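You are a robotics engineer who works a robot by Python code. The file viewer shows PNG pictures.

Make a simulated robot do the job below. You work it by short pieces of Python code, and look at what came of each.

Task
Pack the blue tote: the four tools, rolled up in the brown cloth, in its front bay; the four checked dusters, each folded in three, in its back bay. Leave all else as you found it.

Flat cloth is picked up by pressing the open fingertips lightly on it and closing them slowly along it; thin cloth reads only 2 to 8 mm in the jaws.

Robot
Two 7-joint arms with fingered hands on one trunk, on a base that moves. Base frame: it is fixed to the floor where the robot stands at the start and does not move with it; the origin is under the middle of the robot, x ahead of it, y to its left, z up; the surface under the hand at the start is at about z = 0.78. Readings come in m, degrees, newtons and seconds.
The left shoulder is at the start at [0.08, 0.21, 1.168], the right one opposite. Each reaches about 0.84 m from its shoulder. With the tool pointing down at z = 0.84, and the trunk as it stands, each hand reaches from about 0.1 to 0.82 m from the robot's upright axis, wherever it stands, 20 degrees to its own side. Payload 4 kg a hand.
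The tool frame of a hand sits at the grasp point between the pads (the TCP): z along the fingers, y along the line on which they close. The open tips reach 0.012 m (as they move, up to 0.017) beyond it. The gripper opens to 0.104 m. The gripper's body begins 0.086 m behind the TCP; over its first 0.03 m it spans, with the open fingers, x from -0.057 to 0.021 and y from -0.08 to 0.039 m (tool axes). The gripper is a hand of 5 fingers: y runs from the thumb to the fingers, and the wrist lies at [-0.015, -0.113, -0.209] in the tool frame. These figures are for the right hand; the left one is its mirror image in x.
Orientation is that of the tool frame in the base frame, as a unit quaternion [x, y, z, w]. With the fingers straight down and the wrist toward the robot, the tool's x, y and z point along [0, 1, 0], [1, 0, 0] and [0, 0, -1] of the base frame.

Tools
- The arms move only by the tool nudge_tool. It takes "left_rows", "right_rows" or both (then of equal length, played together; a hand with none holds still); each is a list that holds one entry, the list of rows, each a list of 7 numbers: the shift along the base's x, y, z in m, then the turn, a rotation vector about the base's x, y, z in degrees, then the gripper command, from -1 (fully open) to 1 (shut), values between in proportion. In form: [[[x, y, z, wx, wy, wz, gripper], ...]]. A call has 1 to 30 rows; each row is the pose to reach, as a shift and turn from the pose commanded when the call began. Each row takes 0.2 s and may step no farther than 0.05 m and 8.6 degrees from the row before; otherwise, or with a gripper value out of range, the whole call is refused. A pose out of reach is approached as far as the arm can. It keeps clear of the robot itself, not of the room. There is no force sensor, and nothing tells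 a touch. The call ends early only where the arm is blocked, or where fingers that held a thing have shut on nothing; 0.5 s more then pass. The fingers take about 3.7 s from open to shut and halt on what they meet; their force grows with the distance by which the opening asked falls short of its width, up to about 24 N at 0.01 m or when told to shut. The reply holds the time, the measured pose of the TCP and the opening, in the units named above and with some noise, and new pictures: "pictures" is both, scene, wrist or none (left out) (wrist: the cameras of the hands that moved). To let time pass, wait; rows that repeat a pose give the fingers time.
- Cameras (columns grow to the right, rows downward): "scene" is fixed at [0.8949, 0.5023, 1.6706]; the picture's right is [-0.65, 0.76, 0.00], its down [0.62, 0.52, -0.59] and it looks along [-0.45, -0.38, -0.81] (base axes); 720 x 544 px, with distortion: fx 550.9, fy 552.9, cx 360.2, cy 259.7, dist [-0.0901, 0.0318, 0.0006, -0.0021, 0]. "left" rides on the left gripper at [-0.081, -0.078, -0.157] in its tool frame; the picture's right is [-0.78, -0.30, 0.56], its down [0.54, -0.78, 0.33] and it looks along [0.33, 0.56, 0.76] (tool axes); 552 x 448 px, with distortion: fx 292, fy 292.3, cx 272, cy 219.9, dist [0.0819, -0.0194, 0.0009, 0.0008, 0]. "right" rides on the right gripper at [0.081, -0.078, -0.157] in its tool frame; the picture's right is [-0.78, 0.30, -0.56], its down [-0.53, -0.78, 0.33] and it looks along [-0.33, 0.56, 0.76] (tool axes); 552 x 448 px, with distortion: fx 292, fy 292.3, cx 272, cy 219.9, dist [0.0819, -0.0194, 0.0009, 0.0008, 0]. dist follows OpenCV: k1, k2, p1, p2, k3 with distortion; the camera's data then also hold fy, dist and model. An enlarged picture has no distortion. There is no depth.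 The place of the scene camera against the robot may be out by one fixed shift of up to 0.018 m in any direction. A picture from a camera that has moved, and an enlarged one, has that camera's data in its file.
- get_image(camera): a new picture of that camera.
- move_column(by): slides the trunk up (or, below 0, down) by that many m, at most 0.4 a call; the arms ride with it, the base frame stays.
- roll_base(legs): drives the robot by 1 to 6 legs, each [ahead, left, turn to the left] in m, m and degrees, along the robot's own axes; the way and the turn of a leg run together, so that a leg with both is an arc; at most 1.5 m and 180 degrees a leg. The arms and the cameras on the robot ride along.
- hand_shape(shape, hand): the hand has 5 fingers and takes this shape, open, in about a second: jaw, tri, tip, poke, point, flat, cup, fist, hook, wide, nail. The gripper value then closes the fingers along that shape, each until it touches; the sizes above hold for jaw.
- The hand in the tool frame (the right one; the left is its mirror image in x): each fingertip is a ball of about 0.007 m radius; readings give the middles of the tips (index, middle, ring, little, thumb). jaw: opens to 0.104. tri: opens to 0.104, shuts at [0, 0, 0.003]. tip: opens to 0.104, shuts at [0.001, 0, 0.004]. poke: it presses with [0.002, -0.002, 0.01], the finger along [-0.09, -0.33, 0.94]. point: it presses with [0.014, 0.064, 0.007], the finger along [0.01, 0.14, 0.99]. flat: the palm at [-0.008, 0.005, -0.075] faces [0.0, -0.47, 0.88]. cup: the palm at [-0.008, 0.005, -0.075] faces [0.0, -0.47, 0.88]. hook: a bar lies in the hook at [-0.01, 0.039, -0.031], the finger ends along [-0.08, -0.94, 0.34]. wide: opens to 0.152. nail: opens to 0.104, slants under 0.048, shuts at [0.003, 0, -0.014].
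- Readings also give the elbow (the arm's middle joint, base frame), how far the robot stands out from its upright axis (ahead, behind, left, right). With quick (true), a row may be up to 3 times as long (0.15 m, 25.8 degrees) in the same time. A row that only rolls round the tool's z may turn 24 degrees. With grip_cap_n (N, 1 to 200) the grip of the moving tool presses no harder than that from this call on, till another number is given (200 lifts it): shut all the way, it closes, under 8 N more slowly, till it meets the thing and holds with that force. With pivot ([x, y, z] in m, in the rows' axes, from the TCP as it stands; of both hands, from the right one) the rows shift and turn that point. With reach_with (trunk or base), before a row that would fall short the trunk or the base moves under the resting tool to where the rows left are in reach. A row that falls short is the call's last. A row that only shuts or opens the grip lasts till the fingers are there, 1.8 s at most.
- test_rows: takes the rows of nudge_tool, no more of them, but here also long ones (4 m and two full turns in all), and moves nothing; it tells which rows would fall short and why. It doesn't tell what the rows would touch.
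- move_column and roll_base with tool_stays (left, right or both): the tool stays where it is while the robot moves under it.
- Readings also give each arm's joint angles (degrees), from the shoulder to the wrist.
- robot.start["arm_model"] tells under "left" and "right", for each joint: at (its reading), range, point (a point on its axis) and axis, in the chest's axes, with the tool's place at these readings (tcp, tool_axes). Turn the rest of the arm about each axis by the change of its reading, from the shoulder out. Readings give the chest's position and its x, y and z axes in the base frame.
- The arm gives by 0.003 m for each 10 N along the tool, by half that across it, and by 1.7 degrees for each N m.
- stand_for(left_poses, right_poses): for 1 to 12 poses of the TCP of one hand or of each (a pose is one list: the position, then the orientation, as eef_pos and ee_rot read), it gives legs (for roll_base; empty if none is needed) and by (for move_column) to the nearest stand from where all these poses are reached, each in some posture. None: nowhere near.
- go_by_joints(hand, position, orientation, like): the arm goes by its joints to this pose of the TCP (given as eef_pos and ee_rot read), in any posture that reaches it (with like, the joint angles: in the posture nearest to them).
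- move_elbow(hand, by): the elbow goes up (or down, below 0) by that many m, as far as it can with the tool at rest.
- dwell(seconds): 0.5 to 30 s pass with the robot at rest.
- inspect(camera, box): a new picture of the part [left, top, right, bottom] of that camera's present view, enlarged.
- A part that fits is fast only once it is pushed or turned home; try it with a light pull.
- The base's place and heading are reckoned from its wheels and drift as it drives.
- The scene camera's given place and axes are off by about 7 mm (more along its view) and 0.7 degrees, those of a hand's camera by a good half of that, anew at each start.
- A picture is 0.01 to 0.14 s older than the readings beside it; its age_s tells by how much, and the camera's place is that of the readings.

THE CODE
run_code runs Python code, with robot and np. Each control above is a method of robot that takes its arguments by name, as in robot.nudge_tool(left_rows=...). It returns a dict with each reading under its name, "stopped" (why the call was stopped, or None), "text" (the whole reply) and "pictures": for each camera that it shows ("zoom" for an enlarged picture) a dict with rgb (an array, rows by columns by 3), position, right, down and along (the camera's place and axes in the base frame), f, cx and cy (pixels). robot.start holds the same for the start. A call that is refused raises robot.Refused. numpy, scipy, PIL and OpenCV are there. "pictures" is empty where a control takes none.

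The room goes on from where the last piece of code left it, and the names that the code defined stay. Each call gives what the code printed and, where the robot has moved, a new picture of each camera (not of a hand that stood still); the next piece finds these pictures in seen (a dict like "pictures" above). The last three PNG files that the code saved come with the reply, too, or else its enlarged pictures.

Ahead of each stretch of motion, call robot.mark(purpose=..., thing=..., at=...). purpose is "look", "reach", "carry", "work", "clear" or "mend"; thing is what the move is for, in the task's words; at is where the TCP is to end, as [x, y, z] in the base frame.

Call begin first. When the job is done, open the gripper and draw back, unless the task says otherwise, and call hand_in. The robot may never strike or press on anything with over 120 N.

Request:
begin()

```text
The code runs in /workdir/runs/start0.
time_s: 0.0
left_eef_pos: [0.3857, 0.297, 0.9326]
left_ee_rot: [0.707, 0.707, -0.001, -0.001]
left_opening: 0.1036
left_shape: jaw
left_fingertips: [[-0.0058, 0.0576, 0.0027], [0.0111, 0.059, 0.0039], [0.0286, 0.0596, 0.0003], [0.043, 0.0566, -0.0191], [0.0006, -0.0593, 0.0015]]
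left_joint angles: [85.9, 38.9, -68.1, 130.1, 41.5, -97.2, 13.5]
left_elbow: [0.075, 0.393, 0.93]
right_eef_pos: [0.5529, -0.0983, 0.9134]
right_ee_rot: [0.707, 0.707, 0.0, 0.0]
right_opening: 0.1036
right_shape: jaw
right_fingertips: [[0.0067, 0.0578, 0.0031], [-0.0112, 0.0592, 0.0038], [-0.0278, 0.0585, 0.0001], [-0.043, 0.0562, -0.0193], [0.0003, -0.0598, 0.0014]]
right_joint angles: [-8.6, 35.5, -8.7, 95.8, -5.3, -95.3, 15.1]
right_elbow: [0.237, -0.189, 0.912]
trunk travel left (down, up): [-0.543, 0.297]
robot x, y, heading: [-0.0006, 0.0004, -0.1]
stands out: [0.63, 0.27, 0.46, 0.28]
chest position: [0.0024, 0.001, 1.168]
chest axes: [[1.0, 0.0, -0.0021], [0.0, 1.0, -0.0008], [0.0021, 0.0008, 1.0]]
at 0 s; pictures: scene, right, left
```

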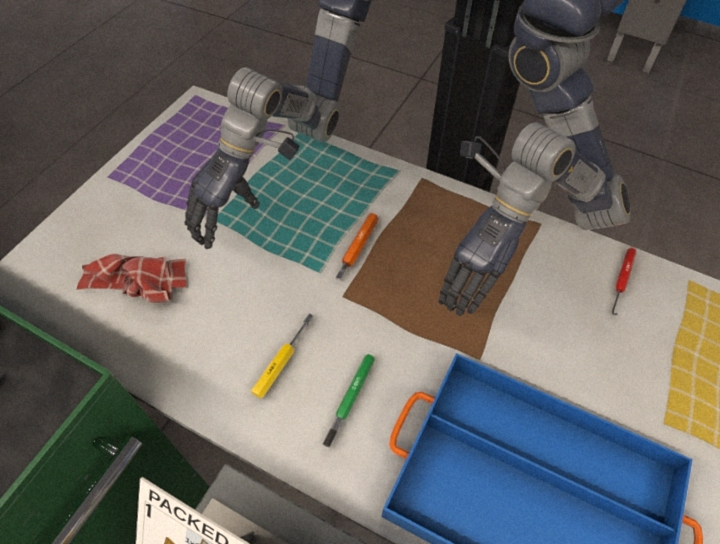

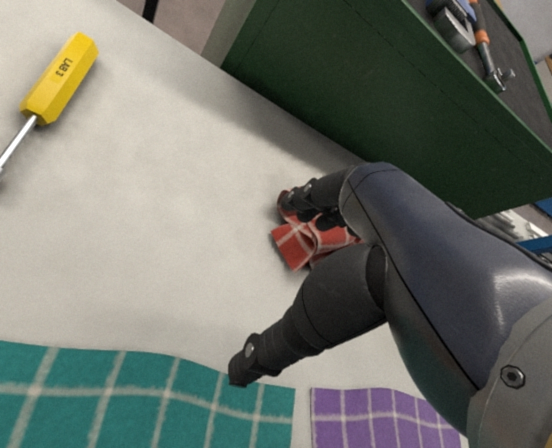

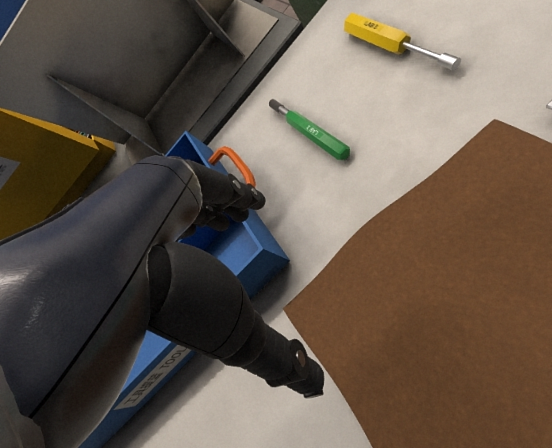

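```python
import numpy as np, cv2
from PIL import Image
print(robot.start.keys())
for k,v in robot.start.items():
    if k not in ('pictures','text'): print(k, v)
for c,p in robot.start['pictures'].items():
    print(c,{k:(v if k!='rgb' else v.shape) for k,v in p.items()})
r=robot.inspect(camera='scene',box=[120,440,300,544])
r=robot.inspect(camera='scene',box=[360,330,720,544])
r=robot.inspect(camera='scene',box=[60,200,260,340])
```

```text
dict_keys(['stopped', 'text', 'time_s', 'left_eef_pos', 'left_ee_rot', 'left_opening', 'left_shape', 'left_fingertips', 'left_joint angles', 'left_elbow', 'right_eef_pos', 'right_ee_rot', 'right_opening', 'right_shape', 'right_fingertips', 'right_joint angles', 'right_elbow', 'trunk travel left (down, up)', 'robot x, y, heading', 'stands out', 'chest position', 'chest axes', 'pictures', 'arm_model'])
stopped None
time_s 0.0
left_eef_pos [0.3857, 0.297, 0.9326]
left_ee_rot [0.707, 0.707, -0.001, -0.001]
left_opening 0.1036
left_shape jaw
left_fingertips [[-0.0058, 0.0576, 0.0027], [0.0111, 0.059, 0.0039], [0.0286, 0.0596, 0.0003], [0.043, 0.0566, -0.0191], [0.0006, -0.0593, 0.0015]]
left_joint angles [85.9, 38.9, -68.1, 130.1, 41.5, -97.2, 13.5]
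left_elbow [0.075, 0.393, 0.93]
right_eef_pos [0.5529, -0.0983, 0.9134]
right_ee_rot [0.707, 0.707, 0.0, 0.0]
right_opening 0.1036
right_shape jaw
right_fingertips [[0.0067, 0.0578, 0.0031], [-0.0112, 0.0592, 0.0038], [-0.0278, 0.0585, 0.0001], [-0.043, 0.0562, -0.0193], [0.0003, -0.0598, 0.0014]]
right_joint angles [-8.6, 35.5, -8.7, 95.8, -5.3, -95.3, 15.1]
right_elbow [0.237, -0.189, 0.912]
trunk travel left (down, up) [-0.543, 0.297]
robot x, y, heading [-0.0006, 0.0004, -0.1]
stands out [0.63, 0.27, 0.46, 0.28]
chest position [0.0024, 0.001, 1.168]
chest axes [[1.0, 0.0, -0.0021], [0.0, 1.0, -0.0008], [0.0021, 0.0008, 1.0]]
arm_model {'left': {'at': [85.87, 38.88, -68.06, 130.09, 41.52, -97.2, 13.51], 'range': [[-107.0, 107.0], [-66.0, 124.0], [-147.0, 147.0], [2.0, 147.0], [-164.0, 164.0], [-115.0, 115.0], [-172.0, 172.0]], 'point': [[0.0774, 0.209, 0.0704], [0.0776, 0.209, 0.0004], [0.0818, 0.2654, -0.0696], [0.0727, 0.3926, -0.2377], [0.1264, 0.3578, -0.1633], [0.2678, 0.3102, -0.0242], [0.3101, 0.3103, -0.08]], 'axis': [[-0.0021, -0.0008, 1.0], [0.9974, -0.0721, 0.002], [-0.0469, -0.6267, 0.7779], [0.3218, -0.7467, -0.5822], [-0.6933, 0.233, -0.682], [-0.1866, -0.9721, -0.1424], [-0.6037, -0.0009, 0.7972]], 'slides': [False, False, False, False, False, False, False], 'tcp': [0.3818, 0.2955, -0.2332], 'tool_axes': [[0.0003, 1.0, 0.0014], [1.0, -0.0003, 0.0023], [0.0023, 0.0014, -1.0]]}, 'right': {'at': [-8.56, 35.49, -8.67, 95.84, -5.29, -95.3, 15.07], 'range': [[-107.0, 107.0], [-66.0, 124.0], [-147.0, 147.0], [2.0, 147.0], [-164.0, 164.0], [-115.0, 115.0], [-172.0, 172.0]], 'point': [[0.0774, -0.211, 0.0701], [0.0776, -0.211, 0.0001], [0.1294, -0.2031, -0.0731], [0.2349, -0.1902, -0.2553], [0.29, -0.1677, -0.1774], [0.4348, -0.1151, -0.0437], [0.4771, -0.115, -0.0994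]], 'axis': [[0.0021, 0.0008, -1.0], [0.1488, -0.9889, -0.0005], [0.5758, 0.087, -0.8129], [0.2682, -0.9594, 0.0872], [0.7098, 0.258, 0.6555], [0.207, -0.9658, 0.1561], [0.605, 0.001, -0.7962]], 'slides': [False, False, False, False, False, False, False], 'tcp': [0.5491, -0.0998, -0.2524], 'tool_axes': [[0.0, 1.0, 0.0012], [1.0, 0.0, 0.004], [0.004, 0.0012, -1.0]]}}
scene {'position': array([0.8949, 0.5023, 1.6706]), 'right': array([-0.6465,  0.7629,  0.    ]), 'down': array([ 0.6168,  0.5227, -0.5885]), 'along': array([-0.449 , -0.3804, -0.8085]), 'f': 550.9, 'cx': 360.2, 'cy': 259.7, 'fy': 552.9, 'dist': array([-0.0901,  0.0318,  0.0006, -0.0021,  0.    ]), 'model': 'radial', 'age_s': 0.119, 'rgb': (544, 720, 3)}
right {'position': array([ 0.4744, -0.0172,  1.0703]), 'right': array([ 0.2954, -0.7759,  0.5574]), 'down': array([-0.7777, -0.5342, -0.3315]), 'along': array([ 0.5549, -0.3355, -0.7612]), 'f': 292.0, 'cx': 272.0, 'cy': 219.9, 'fy': 292.3, 'dist': array([ 0.0819, -0.0194,  0.0009,  0.0008,  0.    ]), 'model': 'radial', 'age_s': 0.091, 'rgb': (448, 552, 3)}
left {'position': array([0.3074, 0.2145, 1.0911]), 'right': array([-0.2984, -0.7761, -0.5555]), 'down': array([-0.7768,  0.5358, -0.3311]), 'along': array([ 0.5546,  0.3327, -0.7628]), 'f': 292.0, 'cx': 272.0, 'cy': 219.9, 'fy': 292.3, 'dist': array([ 0.0819, -0.0194,  0.0009,  0.0008,  0.    ]), 'model': 'radial', 'age_s': 0.118, 'rgb': (448, 552, 3)}
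at 0 s; pictures: 002_zoom.png, 003_zoom.png, 004_zoom.png
```

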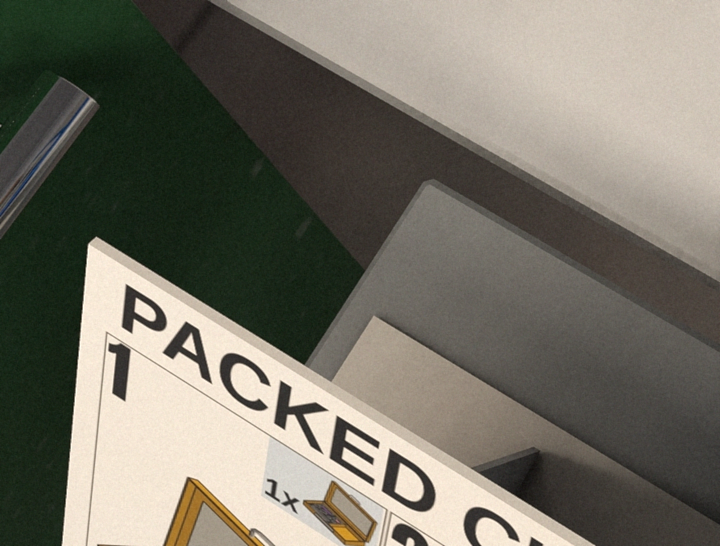

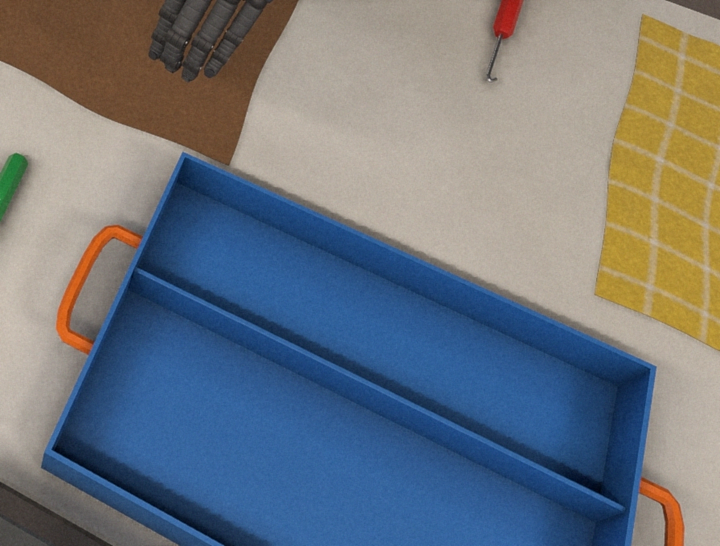

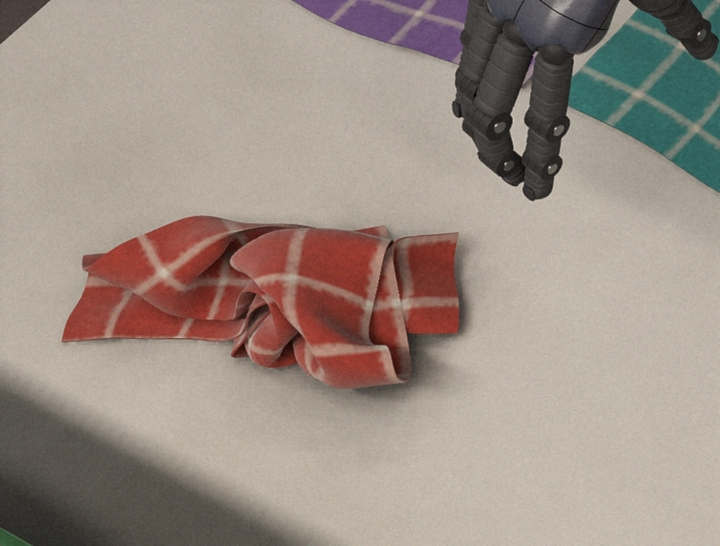

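```python
from scipy.spatial.transform import Rotation as Rot
def K_of(p):
    return np.array([[p['f'],0,p['cx']],[0,p.get('fy',p['f']),p['cy']],[0,0,1.]])
def D_of(p):
    d=p.get('dist',None)
    return np.zeros(5) if d is None else np.array(d,float)
def Rm(p): return np.array([p['right'],p['down'],p['along']],float)
def proj(p,X):
    X=np.atleast_2d(np.array(X,float)); c=(X-np.array(p['position']))@Rm(p).T
    x=c[:,0]/c[:,2]; y=c[:,1]/c[:,2]
    k1,k2,p1,p2,k3=D_of(p); r2=x*x+y*y
    rad=1+k1*r2+k2*r2**2+k3*r2**3
    xd=x*rad+2*p1*x*y+p2*(r2+2*x*x); yd=y*rad+p1*(r2+2*y*y)+2*p2*x*y
    K=K_of(p)
    uv=np.stack([K[0,0]*xd+K[0,2],K[1,1]*yd+K[1,2]],1)
    uv[(c[:,2]<=0.01)|(r2>2.2)]=-1e4
    return uv
def ray(p,uv):
    uv=np.atleast_2d(np.array(uv,float))
    n=cv2.undistortPoints(uv.reshape(-1,1,2),K_of(p),D_of(p)).reshape(-1,2)
    d=np.c_[n,np.ones(len(n))]@Rm(p)
    return d/np.linalg.norm(d,axis=1,keepdims=True)
def bp(p,uv,z=0.78):
    d=ray(p,uv); o=np.array(p['position'])
    return o+d*((z-o[2])/d[:,2])[:,None]
def tri(obs):
    A=np.zeros((3,3)); b=np.zeros(3)
    for p,uv in obs:
        d=ray(p,uv)[0]; M=np.eye(3)-np.outer(d,d); A+=M; b+=M@np.array(p['position'])
    X=np.linalg.solve(A,b)
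    res=[np.linalg.norm(np.cross(X-np.array(p['position']),ray(p,uv)[0])) for p,uv in obs]
    return X,res
def ortho(p,xr,yr,z=0.78,s=800,grid=0.05,name=None,marks=None):
    # image: up = +x, left = +y
    W=int((yr[1]-yr[0])*s); H=int((xr[1]-xr[0])*s)
    yy=yr[1]-(np.arange(W)+.5)/s; xx=xr[1]-(np.arange(H)+.5)/s
    Y,X=np.meshgrid(yy,xx)
    uv=proj(p,np.c_[X.ravel(),Y.ravel(),np.full(X.size,z)]).astype(np.float32)
    im=cv2.remap(np.ascontiguousarray(p['rgb']),uv[:,0].reshape(H,W),uv[:,1].reshape(H,W),cv2.INTER_CUBIC)
    if grid:
        ov=im.copy()
        for gx in np.arange(np.ceil(xr[0]/grid-1e-6),np.floor(xr[1]/grid+1e-6)+1)*grid:
            r=int((xr[1]-gx)*s); cv2.line(ov,(0,r),(W,r),(0,255,255),1)
        for gy in np.arange(np.ceil(yr[0]/grid-1e-6),np.floor(yr[1]/grid+1e-6)+1)*grid:
            c=int((yr[1]-gy)*s); cv2.line(ov,(c,0),(c,H),(0,255,255),1)
        im=cv2.addWeighted(ov,0.3,im,0.7,0)
        for gx in np.arange(np.ceil(xr[0]/grid-1e-6),np.floor(xr[1]/grid+1e-6)+1)*grid:
            r=int((xr[1]-gx)*s); cv2.putText(im,'%.2f'%gx,(2,r-2),cv2.FONT_HERSHEY_SIMPLEX,0.38,(255,255,0),1)
        for gy in np.arange(np.ceil(yr[0]/grid-1e-6),np.floor(yr[1]/grid+1e-6)+1)*grid:
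            c=int((yr[1]-gy)*s); cv2.putText(im,'%.2f'%gy,(c-14,11),cv2.FONT_HERSHEY_SIMPLEX,0.33,(255,255,0),1)
    if marks is not None:
        for m in marks:
            cv2.circle(im,(int((yr[1]-m[1])*s),int((xr[1]-m[0])*s)),4,(255,0,255),1)
    if name: Image.fromarray(im).save(name)
    return im
P0=robot.start['pictures']
ortho(P0['scene'],(0.1,0.95),(-0.8,1.0),s=750,grid=0.1,name='top.png');
ortho(P0['left'],(0.1,0.95),(-0.2,1.0),s=750,grid=0.1,name='topl.png');
ortho(P0['right'],(0.1,0.95),(-0.8,0.4),s=750,grid=0.1,name='topr.png');
```

```text
at 0 s; pictures: top.png, topl.png, topr.png
```

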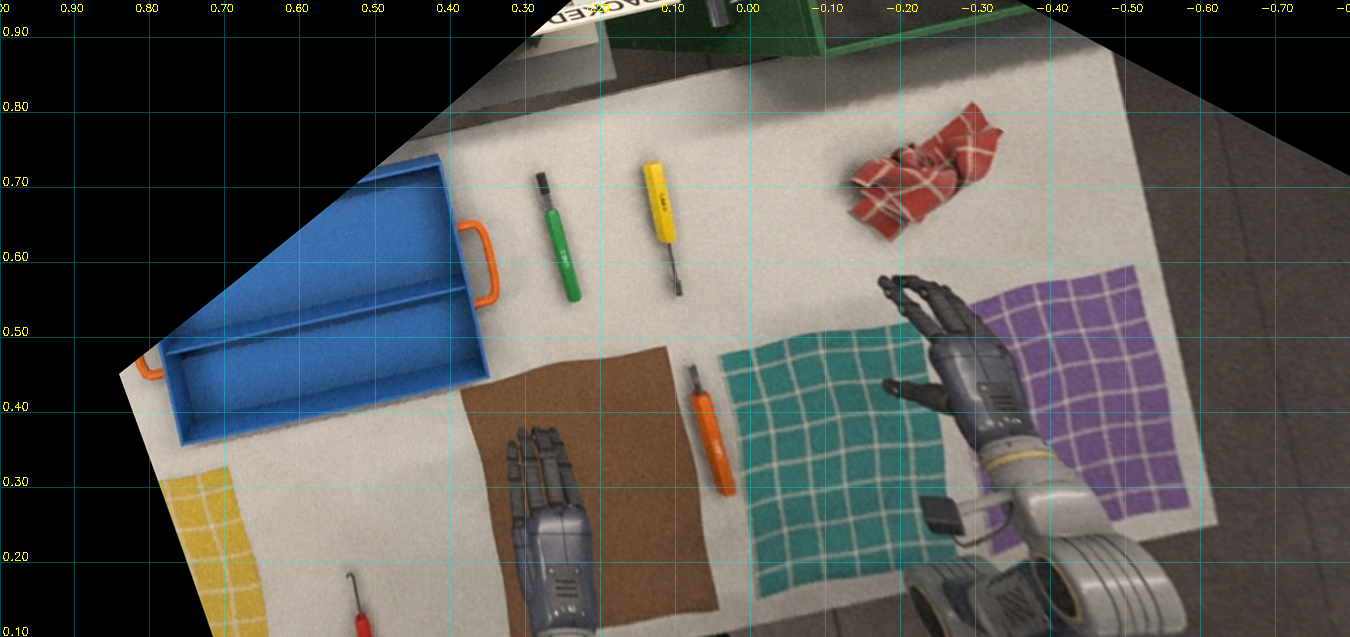

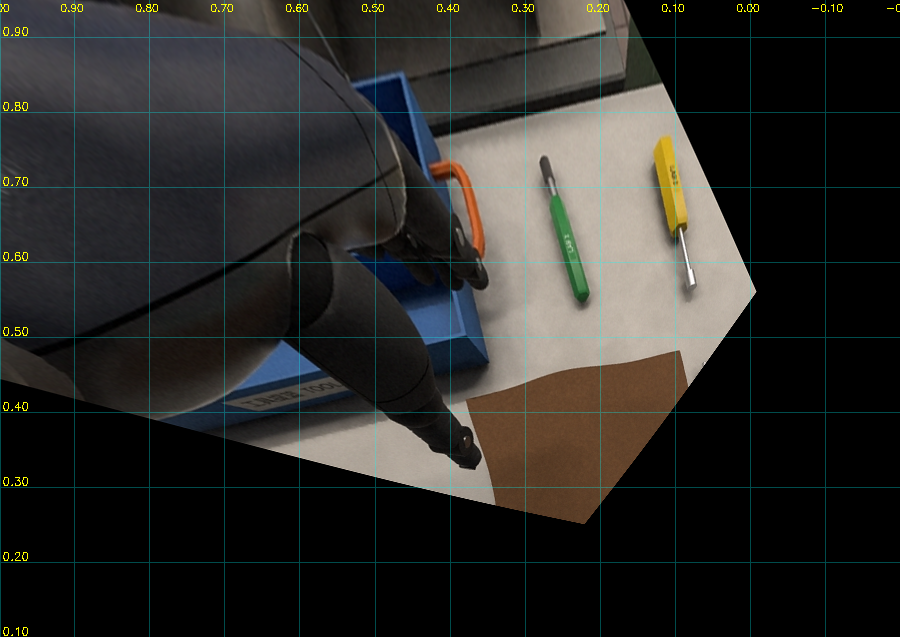

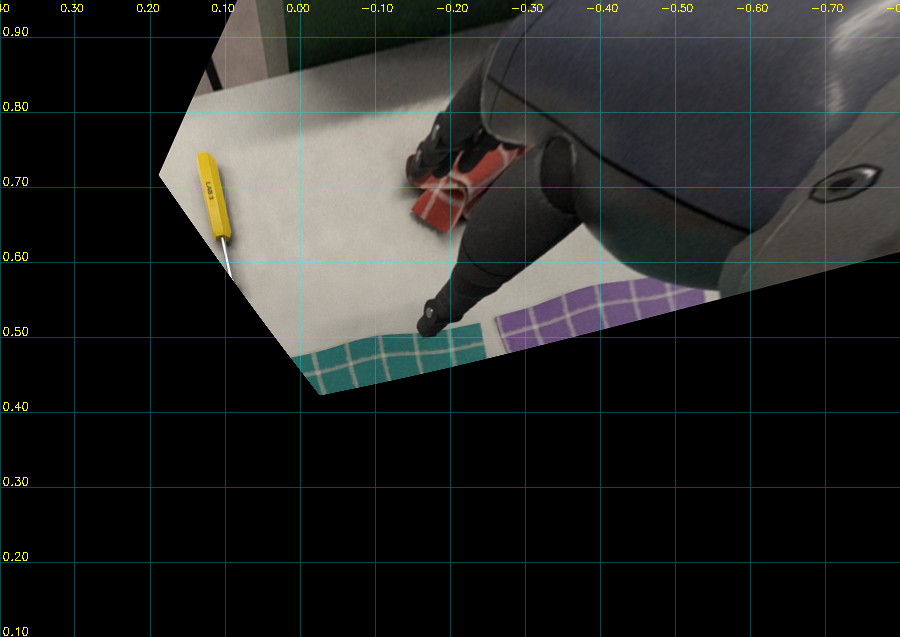

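```python
TH=np.radians(11.7)
def setTH(deg):
    global TH,U,V,RT
    TH=np.radians(deg); U=np.array([np.cos(TH),np.sin(TH),0]); V=np.array([-np.sin(TH),np.cos(TH),0]); RT=np.array([U,V,[0,0,1.]]).T
setTH(11.7)
def T2B(p): return np.array(p,float)@RT.T
def B2T(p): return np.array(p,float)@RT
def orthoT(ps,ur,vr,z=0.78,s=800,grid=0.05,name=None,marks=None,alpha=0.3):
    if isinstance(ps,dict): ps=[ps]
    W=int((vr[1]-vr[0])*s); H=int((ur[1]-ur[0])*s)
    vv=vr[1]-(np.arange(W)+.5)/s; uu=ur[1]-(np.arange(H)+.5)/s
    Vv,Uu=np.meshgrid(vv,uu)
    X=T2B(np.c_[Uu.ravel(),Vv.ravel(),np.full(Uu.size,z)])
    im=np.zeros((H,W,3),np.uint8)
    for p in ps:
        uv=proj(p,X).astype(np.float32); h,w=p['rgb'].shape[:2]
        a=uv[:,0].reshape(H,W); b=uv[:,1].reshape(H,W)
        t=cv2.remap(np.ascontiguousarray(p['rgb']),a,b,cv2.INTER_CUBIC)
        m=(a>1)&(a<w-2)&(b>1)&(b<h-2); im[m]=t[m]
    if grid:
        ov=im.copy()
        gu=np.arange(np.ceil(ur[0]/grid-1e-6),np.floor(ur[1]/grid+1e-6)+1)*grid
        gv=np.arange(np.ceil(vr[0]/grid-1e-6),np.floor(vr[1]/grid+1e-6)+1)*grid
        for g in gu: r=int((ur[1]-g)*s); cv2.line(ov,(0,r),(W,r),(0,255,255),1)
        for g in gv: c=int((vr[1]-g)*s); cv2.line(ov,(c,0),(c,H),(0,255,255),1)
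        im=cv2.addWeighted(ov,alpha,im,1-alpha,0)
        for g in gu: r=int((ur[1]-g)*s); cv2.putText(im,'%.2f'%g,(2,r-2),cv2.FONT_HERSHEY_SIMPLEX,0.4,(255,255,0),1)
        for g in gv: c=int((vr[1]-g)*s); cv2.putText(im,'%.2f'%g,(c-16,11),cv2.FONT_HERSHEY_SIMPLEX,0.4,(255,255,0),1)
    if marks is not None:
        for m in marks: cv2.circle(im,(int((vr[1]-m[1])*s),int((ur[1]-m[0])*s)),4,(255,0,255),1)
    if name: Image.fromarray(im).save(name)
    return im
tiles0=[]
for bx in ([0,60,260,256],[200,60,460,256],[0,200,260,396],[200,200,460,396],[420,160,720,387],[200,330,460,526],[420,317,720,544]):
    tiles0.append(robot.inspect(camera='scene',box=bx)['pictures']['zoom'])
print({k:(v if k!='rgb' else v.shape) for k,v in tiles0[0].items()})
orthoT([P0['scene']]+tiles0,(0.05,0.85),(-0.72,0.15),s=1200,name='a.png');
orthoT([P0['scene']]+tiles0,(0.05,0.85),(-0.08,0.79),s=1200,name='b.png');
```

```text
{'position': array([0.8949, 0.5023, 1.6706]), 'right': array([-0.6465,  0.7629,  0.    ]), 'down': array([ 0.6168,  0.5227, -0.5885]), 'along': array([-0.449 , -0.3804, -0.8085]), 'f': 1446.3, 'cx': 983.4, 'cy': 550.5, 'age_s': 0.119, 'rgb': (546, 720, 3)}
at 0 s; pictures: a.png, b.png
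```

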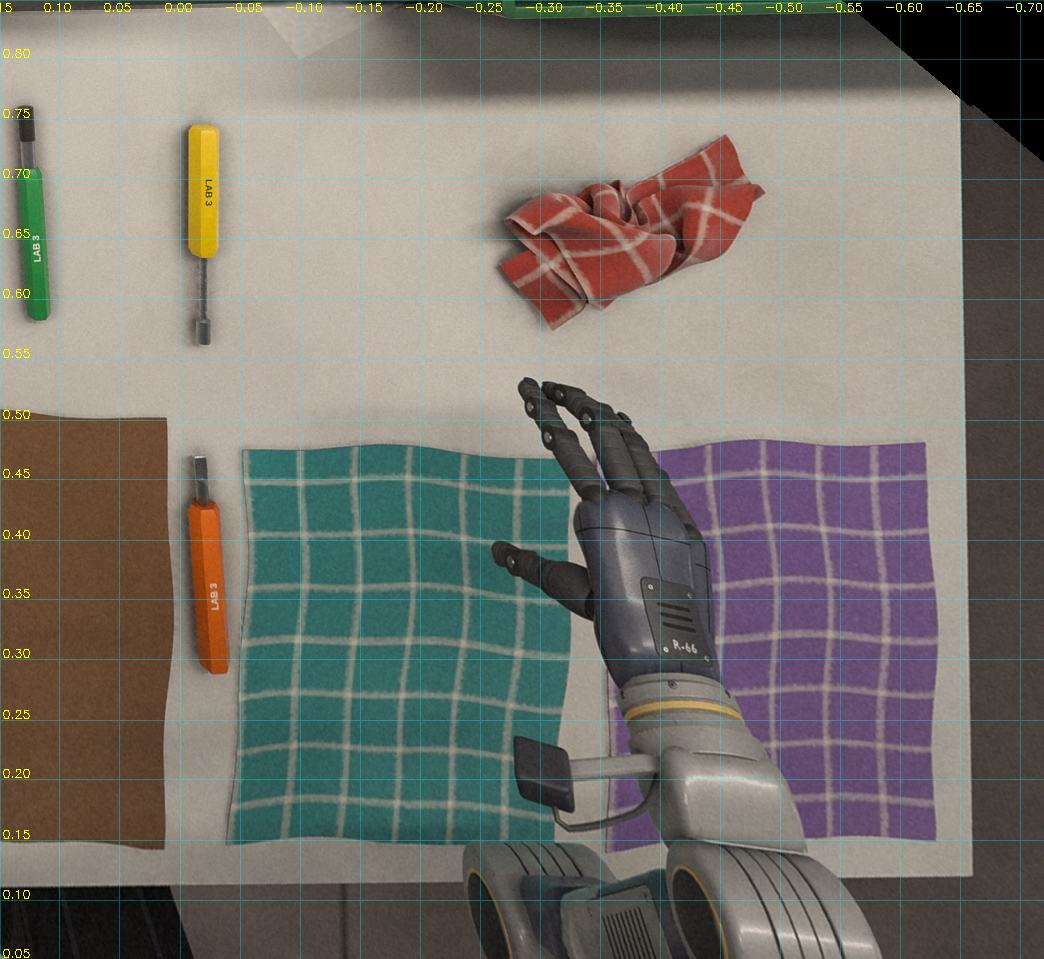

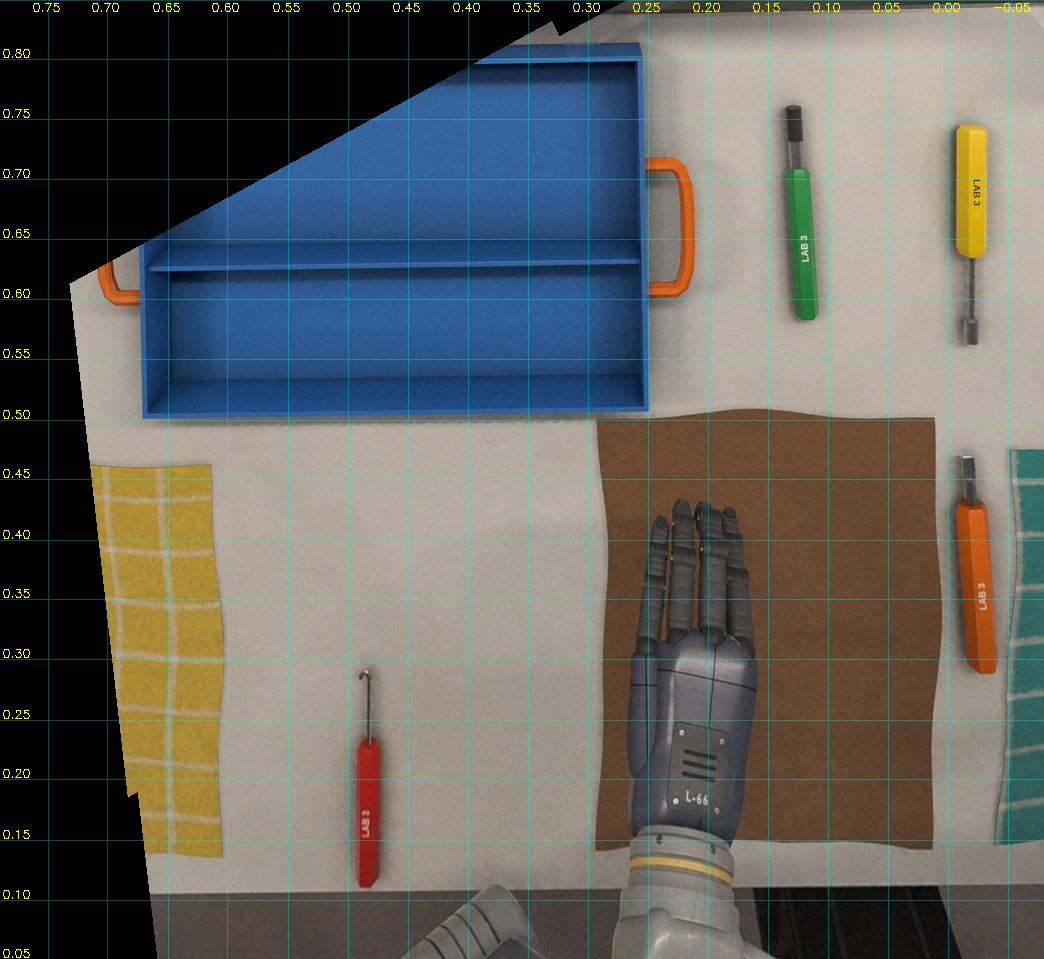

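```python
setTH(12.4)
def tips(r,h):
    R=Rot.from_quat(r[h+'_ee_rot']); return np.array(r[h+'_eef_pos'])+R.apply(np.array(r[h+'_fingertips']))
def overlay(p,pts,name,col=(255,0,255),rad=4):
    im=np.ascontiguousarray(p['rgb']).copy()
    for u in proj(p,pts): cv2.circle(im,(int(round(u[0])),int(round(u[1]))),rad,col,1)
    Image.fromarray(im).save(name)
zr=robot.inspect(camera='scene',box=[170,160,290,251])['pictures']['zoom']
zl=robot.inspect(camera='scene',box=[410,235,530,326])['pictures']['zoom']
overlay(zr,tips(robot.start,'right'),'a.png'); overlay(zl,tips(robot.start,'left'),'b.png')
print(proj(zr,tips(robot.start,'right')),proj(zl,tips(robot.start,'left')))
tl=[robot.inspect(camera='left',box=b)['pictures']['zoom'] for b in ([276,0,552,224],[200,180,476,404],[100,80,376,304])]
tr=[robot.inspect(camera='right',box=b)['pictures']['zoom'] for b in ([0,0,276,224],[200,224,476,448],[0,224,276,448],[200,120,400,282])]
a=orthoT([P0['left']]+tl,(0.4,0.85),(-0.08,0.42),s=1200); b=orthoT([P0['right']]+tr,(0.4,0.85),(-0.5,0.05),s=1200)
Image.fromarray(np.hstack([a,b])).save('c.png')
```

```text
[[230.09482409 467.09132152]
 [187.81825018 441.04696892]
 [150.78549787 404.14480411]
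 [107.91558455 332.75796274]
 [503.93313039 229.42934445]] [[188.32043536 323.19240553]
 [236.21943659 363.05006099]
 [290.93259566 393.30442692]
 [354.23411191 377.06093072]
 [444.27006699  70.55356867]]
at 0 s; pictures: a.png, b.png, c.png
```

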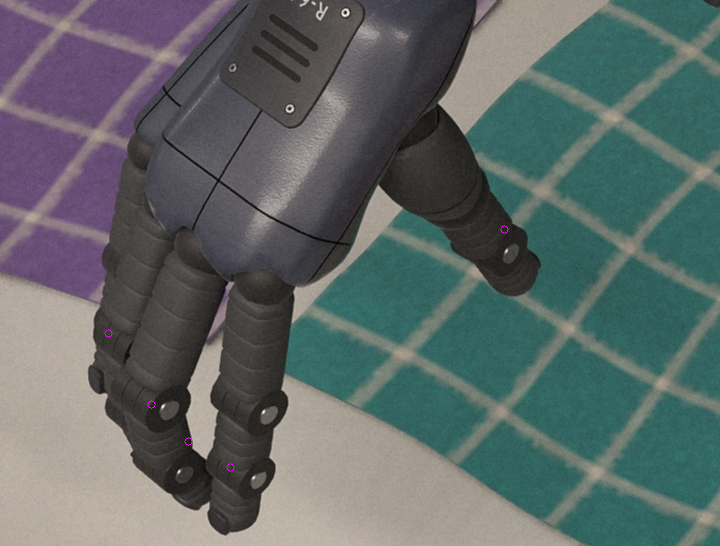

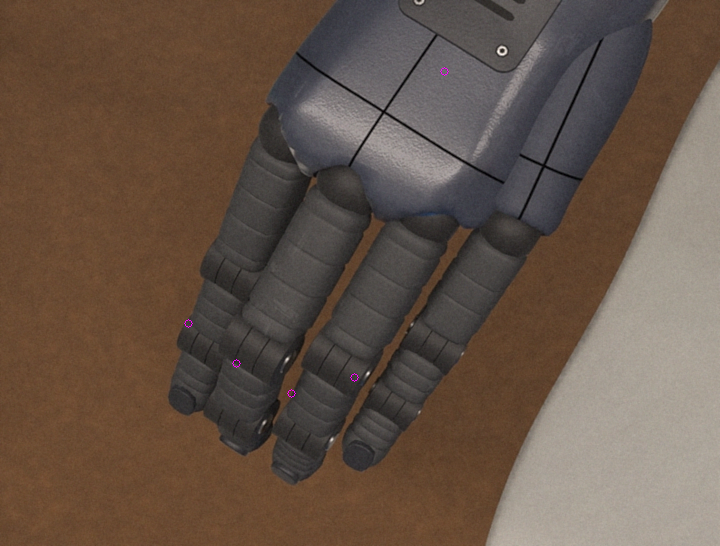

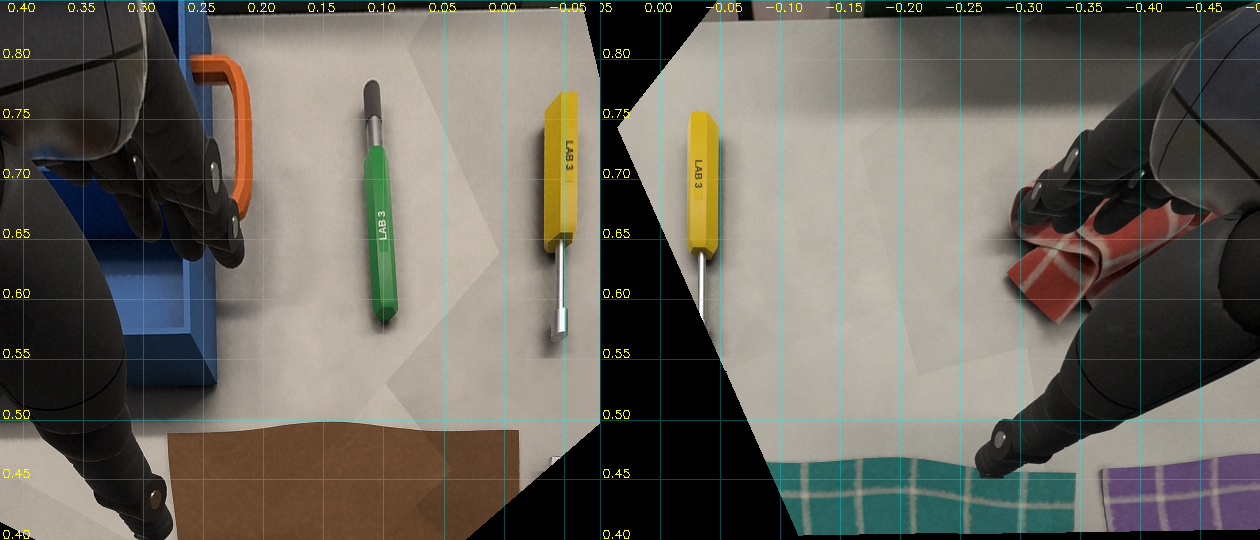

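```python
from scipy.optimize import least_squares
R0=Rot.from_matrix(np.array([[0,1,0],[1,0,0],[0,0,-1.]]).T)
def ori(yaw=0,pitch=0,roll=0):
    # yaw about z from table u; pitch>0: fingers point toward tool +y (forward); roll about forward axis
    return Rot.from_euler('z',np.degrees(TH)+yaw,degrees=True)*Rot.from_euler('x',roll,degrees=True)*Rot.from_euler('y',-pitch,degrees=True)*R0
AM=robot.start['arm_model']
def fk(h,q,allpts=False):
    m=AM[h]; R=np.eye(3); t=np.zeros(3); pts=[]
    for i in range(7):
        a=np.array(m['axis'][i]); a=a/np.linalg.norm(a); p=np.array(m['point'][i])
        pts.append(R@p+t)
        Ri=Rot.from_rotvec(a*np.radians(q[i]-m['at'][i])).as_matrix()
        t=R@(p-Ri@p)+t; R=R@Ri
    P=R@np.array(m['tcp'])+t; Q=R@np.array(m['tool_axes']).T
    return (P,Q,np.array(pts)) if allpts else (P,Q)
def ik(h,P,Rt,q0):
    rg=np.array(AM[h]['range']); q0=np.clip(np.array(q0,float),rg[:,0]+2.01,rg[:,1]-2.01)
    def f(q):
        p,Q=fk(h,q); return np.r_[(p-P)*1000,np.degrees(Rot.from_matrix(Q@Rt.T).as_rotvec())*3,(q-q0)*0.01]
    s=least_squares(f,q0,bounds=(rg[:,0]+2,rg[:,1]-2)); return s.x,np.linalg.norm(s.fun[:6])
def ikT(h,pT,o,stand,q0=None,cz=1.168):
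    P=np.array([pT[0]-stand[0],pT[1]-stand[1],pT[2]-cz]); Rt=RT.T@o.as_matrix()
    if q0 is None: q0=[8.6,35,8.7,96,5,-95,-15] if h=='left' else [-8.6,35,-8.7,96,-5,-95,15]
    return ik(h,P,Rt,q0)
np.set_printoptions(precision=4,suppress=True,linewidth=160)
st=(-0.12,0.14)
for h,p,o in [('right',(0.69,-0.035,0.795),ori(90)),('right',(0.36,-0.04,0.795),ori(90)),('left',(0.64,0.10,0.795),ori(-90)),('left',(0.165,0.47,0.795),ori(-90)),
              ('right',(0.15,0.03,0.795),ori(0)),('right',(0.27,0.13,0.795),ori(0)),('right',(0.27,0.13,0.81),ori(0,35)),('right',(0.32,0.13,0.81),ori(0,-45)),('right',(0.47,0.13,0.81),ori(0,-45)),('right',(0.58,0.44,0.82),ori(0)),('left',(0.58,0.44,0.82),ori(0))]:
    for cz in (1.168,1.30):
        q,e=ikT(h,p,o,st,cz=cz); print(h,p,cz,q.round(0),round(e,1),fk(h,q,True)[2][3]+[0,0,cz])
print(bp(P0['scene'],[[610,62],[648,72],[700,25]],0.0))
```

```text
right (0.69, -0.035, 0.795) 1.168 [   4.   73.   18.    4.   21.  -57. -107.] 104.4 [ 0.3592 -0.2243  1.0636]
right (0.69, -0.035, 0.795) 1.3 [   3.   62.   19.    4.   24.  -43. -115.] 136.2 [ 0.3346 -0.2161  1.1442]
right (0.36, -0.04, 0.795) 1.168 [  13.   32.   -2.   74.   40. -109.  -88.] 0.0 [ 0.2164 -0.2427  0.9033]
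right (0.36, -0.04, 0.795) 1.3 [  11.   28.   -0.   53.   36.  -90. -104.] 0.0 [ 0.2009 -0.2358  1.027 ]
left (0.64, 0.1, 0.795) 1.168 [-13.  72.  19.   4.  22. -52. -93.] 81.7 [0.3493 0.139  1.0604]
left (0.64, 0.1, 0.795) 1.3 [ -15.   61.   20.    4.   26.  -38. -102.] 115.7 [0.3219 0.1386 1.14  ]
left (0.165, 0.47, 0.795) 1.168 [ 102.   33.  -76.   98.   71. -113.  -97.] 0.0 [0.026  0.3594 0.9132]
left (0.165, 0.47, 0.795) 1.3 [  49.    8.   -3.   79.   27. -113. -131.] 0.0 [0.0919 0.2264 1.0005]
right (0.15, 0.03, 0.795) 1.168 [-22. -33. -16. 133. -29. -70.  35.] 0.0 [-0.0878 -0.2824  0.9274]
right (0.15, 0.03, 0.795) 1.3 [-15. -35. -14. 109. -33. -44.  42.] 0.0 [-0.1026 -0.2646  1.0654]
right (0.27, 0.13, 0.795) 1.168 [-22.   5. -22. 109. -23. -86.  41.] 0.0 [ 0.0876 -0.2149  0.8676]
right (0.27, 0.13, 0.795) 1.3 [-21.  -2. -21.  88. -28. -61.  50.] 0.0 [ 0.0545 -0.2276  1.0008]
right (0.27, 0.13, 0.81) 1.168 [-36. -14. -21. 106. -72. -59.  75.] 0.0 [ 0.0072 -0.2706  0.8819]
right (0.27, 0.13, 0.81) 1.3 [-42. -11. -15.  79. -86. -54. 104.] 0.0 [ 0.0238 -0.2662  1.0095]
right (0.32, 0.13, 0.81) 1.168 [ -14.   43.  -17.   64.   16. -113.   31.] 0.0 [ 0.2643 -0.1691  0.9362]
right (0.32, 0.13, 0.81) 1.3 [-21.  38.  -4.  46.   6. -91.  24.] 0.0 [ 0.235  -0.1509  1.051 ]
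right (0.47, 0.13, 0.81) 1.168 [-18.  76.  -1.   4.   3. -84.  18.] 14.4 [ 0.3503 -0.124   1.076 ]
right (0.47, 0.13, 0.81) 1.3 [-18.  64.  -1.   4.   3. -65.  18.] 38.7 [ 0.3255 -0.1312  1.1498]
right (0.58, 0.44, 0.82) 1.168 [-42.  73. -23.   4. -14. -35.  64.] 90.3 [ 0.2923 -0.0288  1.0626]
right (0.58, 0.44, 0.82) 1.3 [-41.  62. -27.   4. -20. -24.  76.] 129.3 [ 0.2783 -0.0488  1.1457]
left (0.58, 0.44, 0.82) 1.168 [  9.  52.   8.  45.   4. -62. -16.] 0.0 [0.3011 0.2409 0.9699]
left (0.58, 0.44, 0.82) 1.3 [ 10.  53.   9.  18.   6. -36. -21.] 0.0 [0.3038 0.2468 1.106 ]
[[-1.8722 -0.1077  0.    ]
 [-1.9293  0.0835  0.    ]
 [-2.6018  0.1394  0.    ]]
at 0 s; pictures: none, as the robot has not moved
```

```python
def px_from_T(p,uv,th,z=0.78):
    t=np.radians(th); X=np.array([uv[0]*np.cos(t)-uv[1]*np.sin(t),uv[0]*np.sin(t)+uv[1]*np.cos(t),z]); return proj(p,X)[0]
ims=[]
for c,tt,ur,vr in [('scene',tiles0,(0.44,0.56),(0.2,0.32)),('scene',tiles0,(0.44,0.56),(-0.09,0.03)),('scene',tiles0,(0.41,0.53),(-0.42,-0.30)),
                   ('left',tl,(0.44,0.56),(0.2,0.32)),('left',tl,(0.44,0.56),(-0.09,0.03)),('right',tr,(0.41,0.53),(-0.42,-0.30))]:
    ims.append(orthoT([P0[c]]+tt,ur,vr,s=3333.4,grid=0.02))
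Image.fromarray(np.vstack([np.hstack([i[:399,:399] for i in ims[:3]]),np.hstack([i[:399,:399] for i in ims[3:]])])).save('a.png')
overlay(P0['left'],tips(robot.start,'left'),'b.png'); overlay(P0['right'],tips(robot.start,'right'),'c.png')
```

```text
at 0 s; pictures: a.png, b.png, c.png
```

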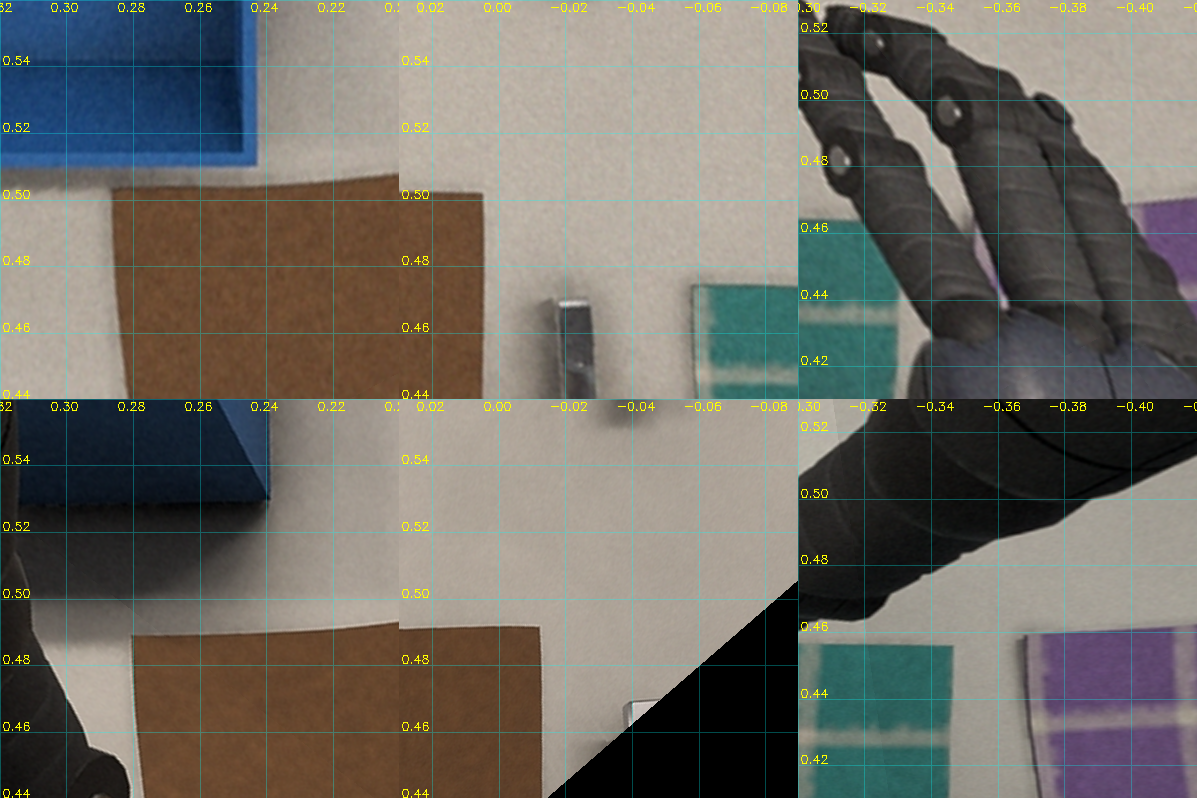

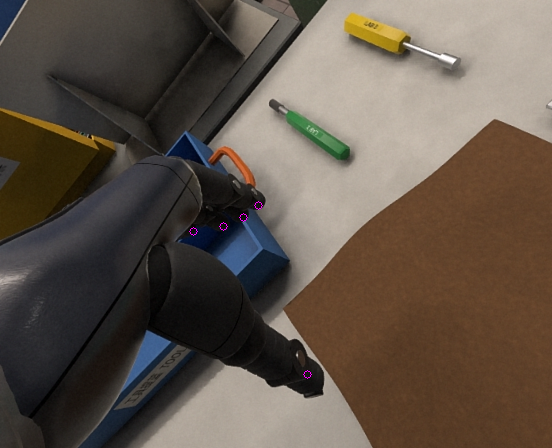

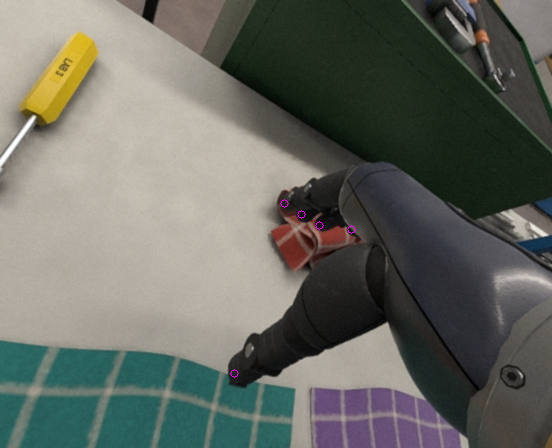

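```python
CAL={c:np.zeros(6) for c in ('scene','left','right')}
def corr(p,c,x=None):
    x=CAL[c] if x is None else x
    R=Rm(p); q=dict(p)
    R2=Rot.from_rotvec(np.radians(x[3:])).as_matrix()@R
    q['position']=np.array(p['position'])+x[:3]@R
    q['right'],q['down'],q['along']=R2
    return q
FE={}  # name -> dict(obs=[(cam,p,uv,sig)], zrel or None, X known)
def add(name,c,p,uv,sig=0.7,dz=None,X=None):
    f=FE.setdefault(name,dict(obs=[],dz=dz,X=X)); 
    f['obs'].append((c,{k:v for k,v in p.items() if k!='rgb'},np.array(uv,float),sig))
S0,L0,Rr0=P0['scene'],P0['left'],P0['right']
add('bFL','scene',S0,px_from_T(S0,(0.5035,0.2865),12.4),0.5,dz=0.002); add('bFL','left',L0,px_from_T(L0,(0.4890,0.2805),12.4))
add('bFR','scene',S0,px_from_T(S0,(0.5020,0.0045),12.4),0.5,dz=0.002); add('bFR','left',L0,px_from_T(L0,(0.4920,-0.0125),12.4))
add('tFR','scene',S0,px_from_T(S0,(0.4625,-0.3305),12.4),1.0,dz=0.002); add('tFR','right',Rr0,px_from_T(Rr0,(0.4560,-0.3465),12.4))
add('yl','scene',S0,px_from_T(S0,(0.689,-0.0235),11.7),0.6); add('yl','left',L0,px_from_T(L0,(0.720,-0.054),12.4),1.); add('yl','right',Rr0,px_from_T(Rr0,(0.7045,-0.032),12.4),1.)
add('gl','scene',S0,px_from_T(S0,(0.642,0.1195),11.7),0.6); add('gl','left',L0,px_from_T(L0,(0.6615,0.1015),12.4),1.)
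add('rc','scene',S0,px_from_T(S0,(0.575,-0.311),11.7),0.7); add('rc','right',Rr0,px_from_T(Rr0,(0.581,-0.332),12.4),1.)
add('tg','scene',S0,px_from_T(S0,(0.451,-0.1915),11.7),0.7,dz=0.002); add('tg','right',Rr0,px_from_T(Rr0,(0.440,-0.211),12.4),1.)
tR=tips(robot.start,'right'); tL=tips(robot.start,'left')
add('Ri','scene',zr,(231,513),8,X=tR[0]); add('Rt','scene',zr,(516,274),8,X=tR[4])
add('Li','scene',zl,(189,392),8,X=tL[0]); add('Ll','scene',zl,(364,448),8,X=tL[3]); add('Lr','scene',zl,(296,460),8,X=tL[2])
add('Rt','right',Rr0,(240,371),3); add('Ri','right',Rr0,(288,201),3)
add('Lt','left',L0,(311,380),3,X=tL[4]); add('Li','left',L0,(257,200),3)
ZT=0.78; ZTS=0.02
def BA(verbose=True):
    global ZT
    names=[n for n,f in FE.items() if f['X'] is None]
    x0=list(np.r_[CAL['scene'],CAL['left'],CAL['right'],ZT])
    for n in names:
        x0+=list(tri([(corr(p,c),uv) for c,p,uv,s in FE[n]['obs']])[0])
    def res(x):
        cal={'scene':x[0:6],'left':x[6:12],'right':x[12:18]}; z=x[18]
        r=list(x[0:3]/0.010)+list(x[3:6]/0.5)+list(x[6:9]/0.003)+list(x[9:12]/0.3)+list(x[12:15]/0.003)+list(x[15:18]/0.3)+[(z-ZT0)/ZTS]
        for n,f in FE.items():
            X=f['X'] if f['X'] is not None else x[19+3*names.index(n):22+3*names.index(n)]
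            if f['dz'] is not None: r.append((X[2]-z-f['dz'])/0.0007)
            for c,p,uv,s in f['obs']: r+=list((proj(corr(p,c,cal[c]),X)[0]-uv)/s)
        return np.array(r)
    s=least_squares(res,np.array(x0),loss='soft_l1',f_scale=2,x_scale='jac'); x=s.x
    CAL['scene'],CAL['left'],CAL['right']=x[0:6],x[6:12],x[12:18]; ZT=x[18]
    cov=np.linalg.pinv(s.jac.T@s.jac)
    if verbose:
        print(CAL,'ZT',ZT,'+-',np.sqrt(cov[18,18]),'cost',s.cost,len(s.fun))
        for i,n in enumerate(names): print(n,B2T(x[19+3*i:22+3*i]))
    return s
ZT0=0.78
s=BA(); print(s.fun.round(1))
orthoT([corr(t,'scene') for t in [S0]+tiles0],(0.05,0.85),(-0.2,0.75),z=ZT+0.011,s=1200,name='a.png');
```

```text
{'scene': array([-0.0031, -0.016 ,  0.0017, -0.0059, -0.0489,  0.5809]), 'left': array([-0.0003,  0.0011,  0.0062,  0.0907, -0.0782, -0.274 ]), 'right': array([-0.002 , -0.0003, -0.0051, -0.0843,  0.2107,  0.0745])} ZT 0.7829523013906697 +- 0.0022113737314903834 cost 9.693888816272548 71
bFL [0.4872 0.2787 0.7849]
bFR [ 0.4888 -0.0044  0.7849]
tFR [ 0.454  -0.3394  0.785 ]
yl [ 0.6836 -0.0326  0.8043]
gl [0.6361 0.1075 0.8012]
rc [ 0.5704 -0.3123  0.8031]
tg [ 0.4378 -0.2056  0.785 ]
[-0.3 -1.6  0.2 -0.  -0.1  1.2 -0.1  0.4  2.1  0.3 -0.3 -0.9 -0.7 -0.1 -1.7 -0.3  0.7  0.2  0.1 -0.1  0.1 -0.1 -0.  -0.1 -0.  -0.1 -0.2 -0.1  0.   0.1 -0.3
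  0.3 -0.1  0.1 -0.8  0.1  0.7  0.2 -0.5 -0.3 -0.1 -0.1 -0.1  0.2  0.4  0.4  0.5  0.1  0.   0.2  0.2  0.2  0.1  0.7 -0.1 -0.3  0.9 -0.4 -0.   0.  -0.6  0.8
 -0.5  0.3  1.1 -0.3 -0.2  0.2  0.  -0.6 -0.8]
at 0 s; pictures: a.png
```

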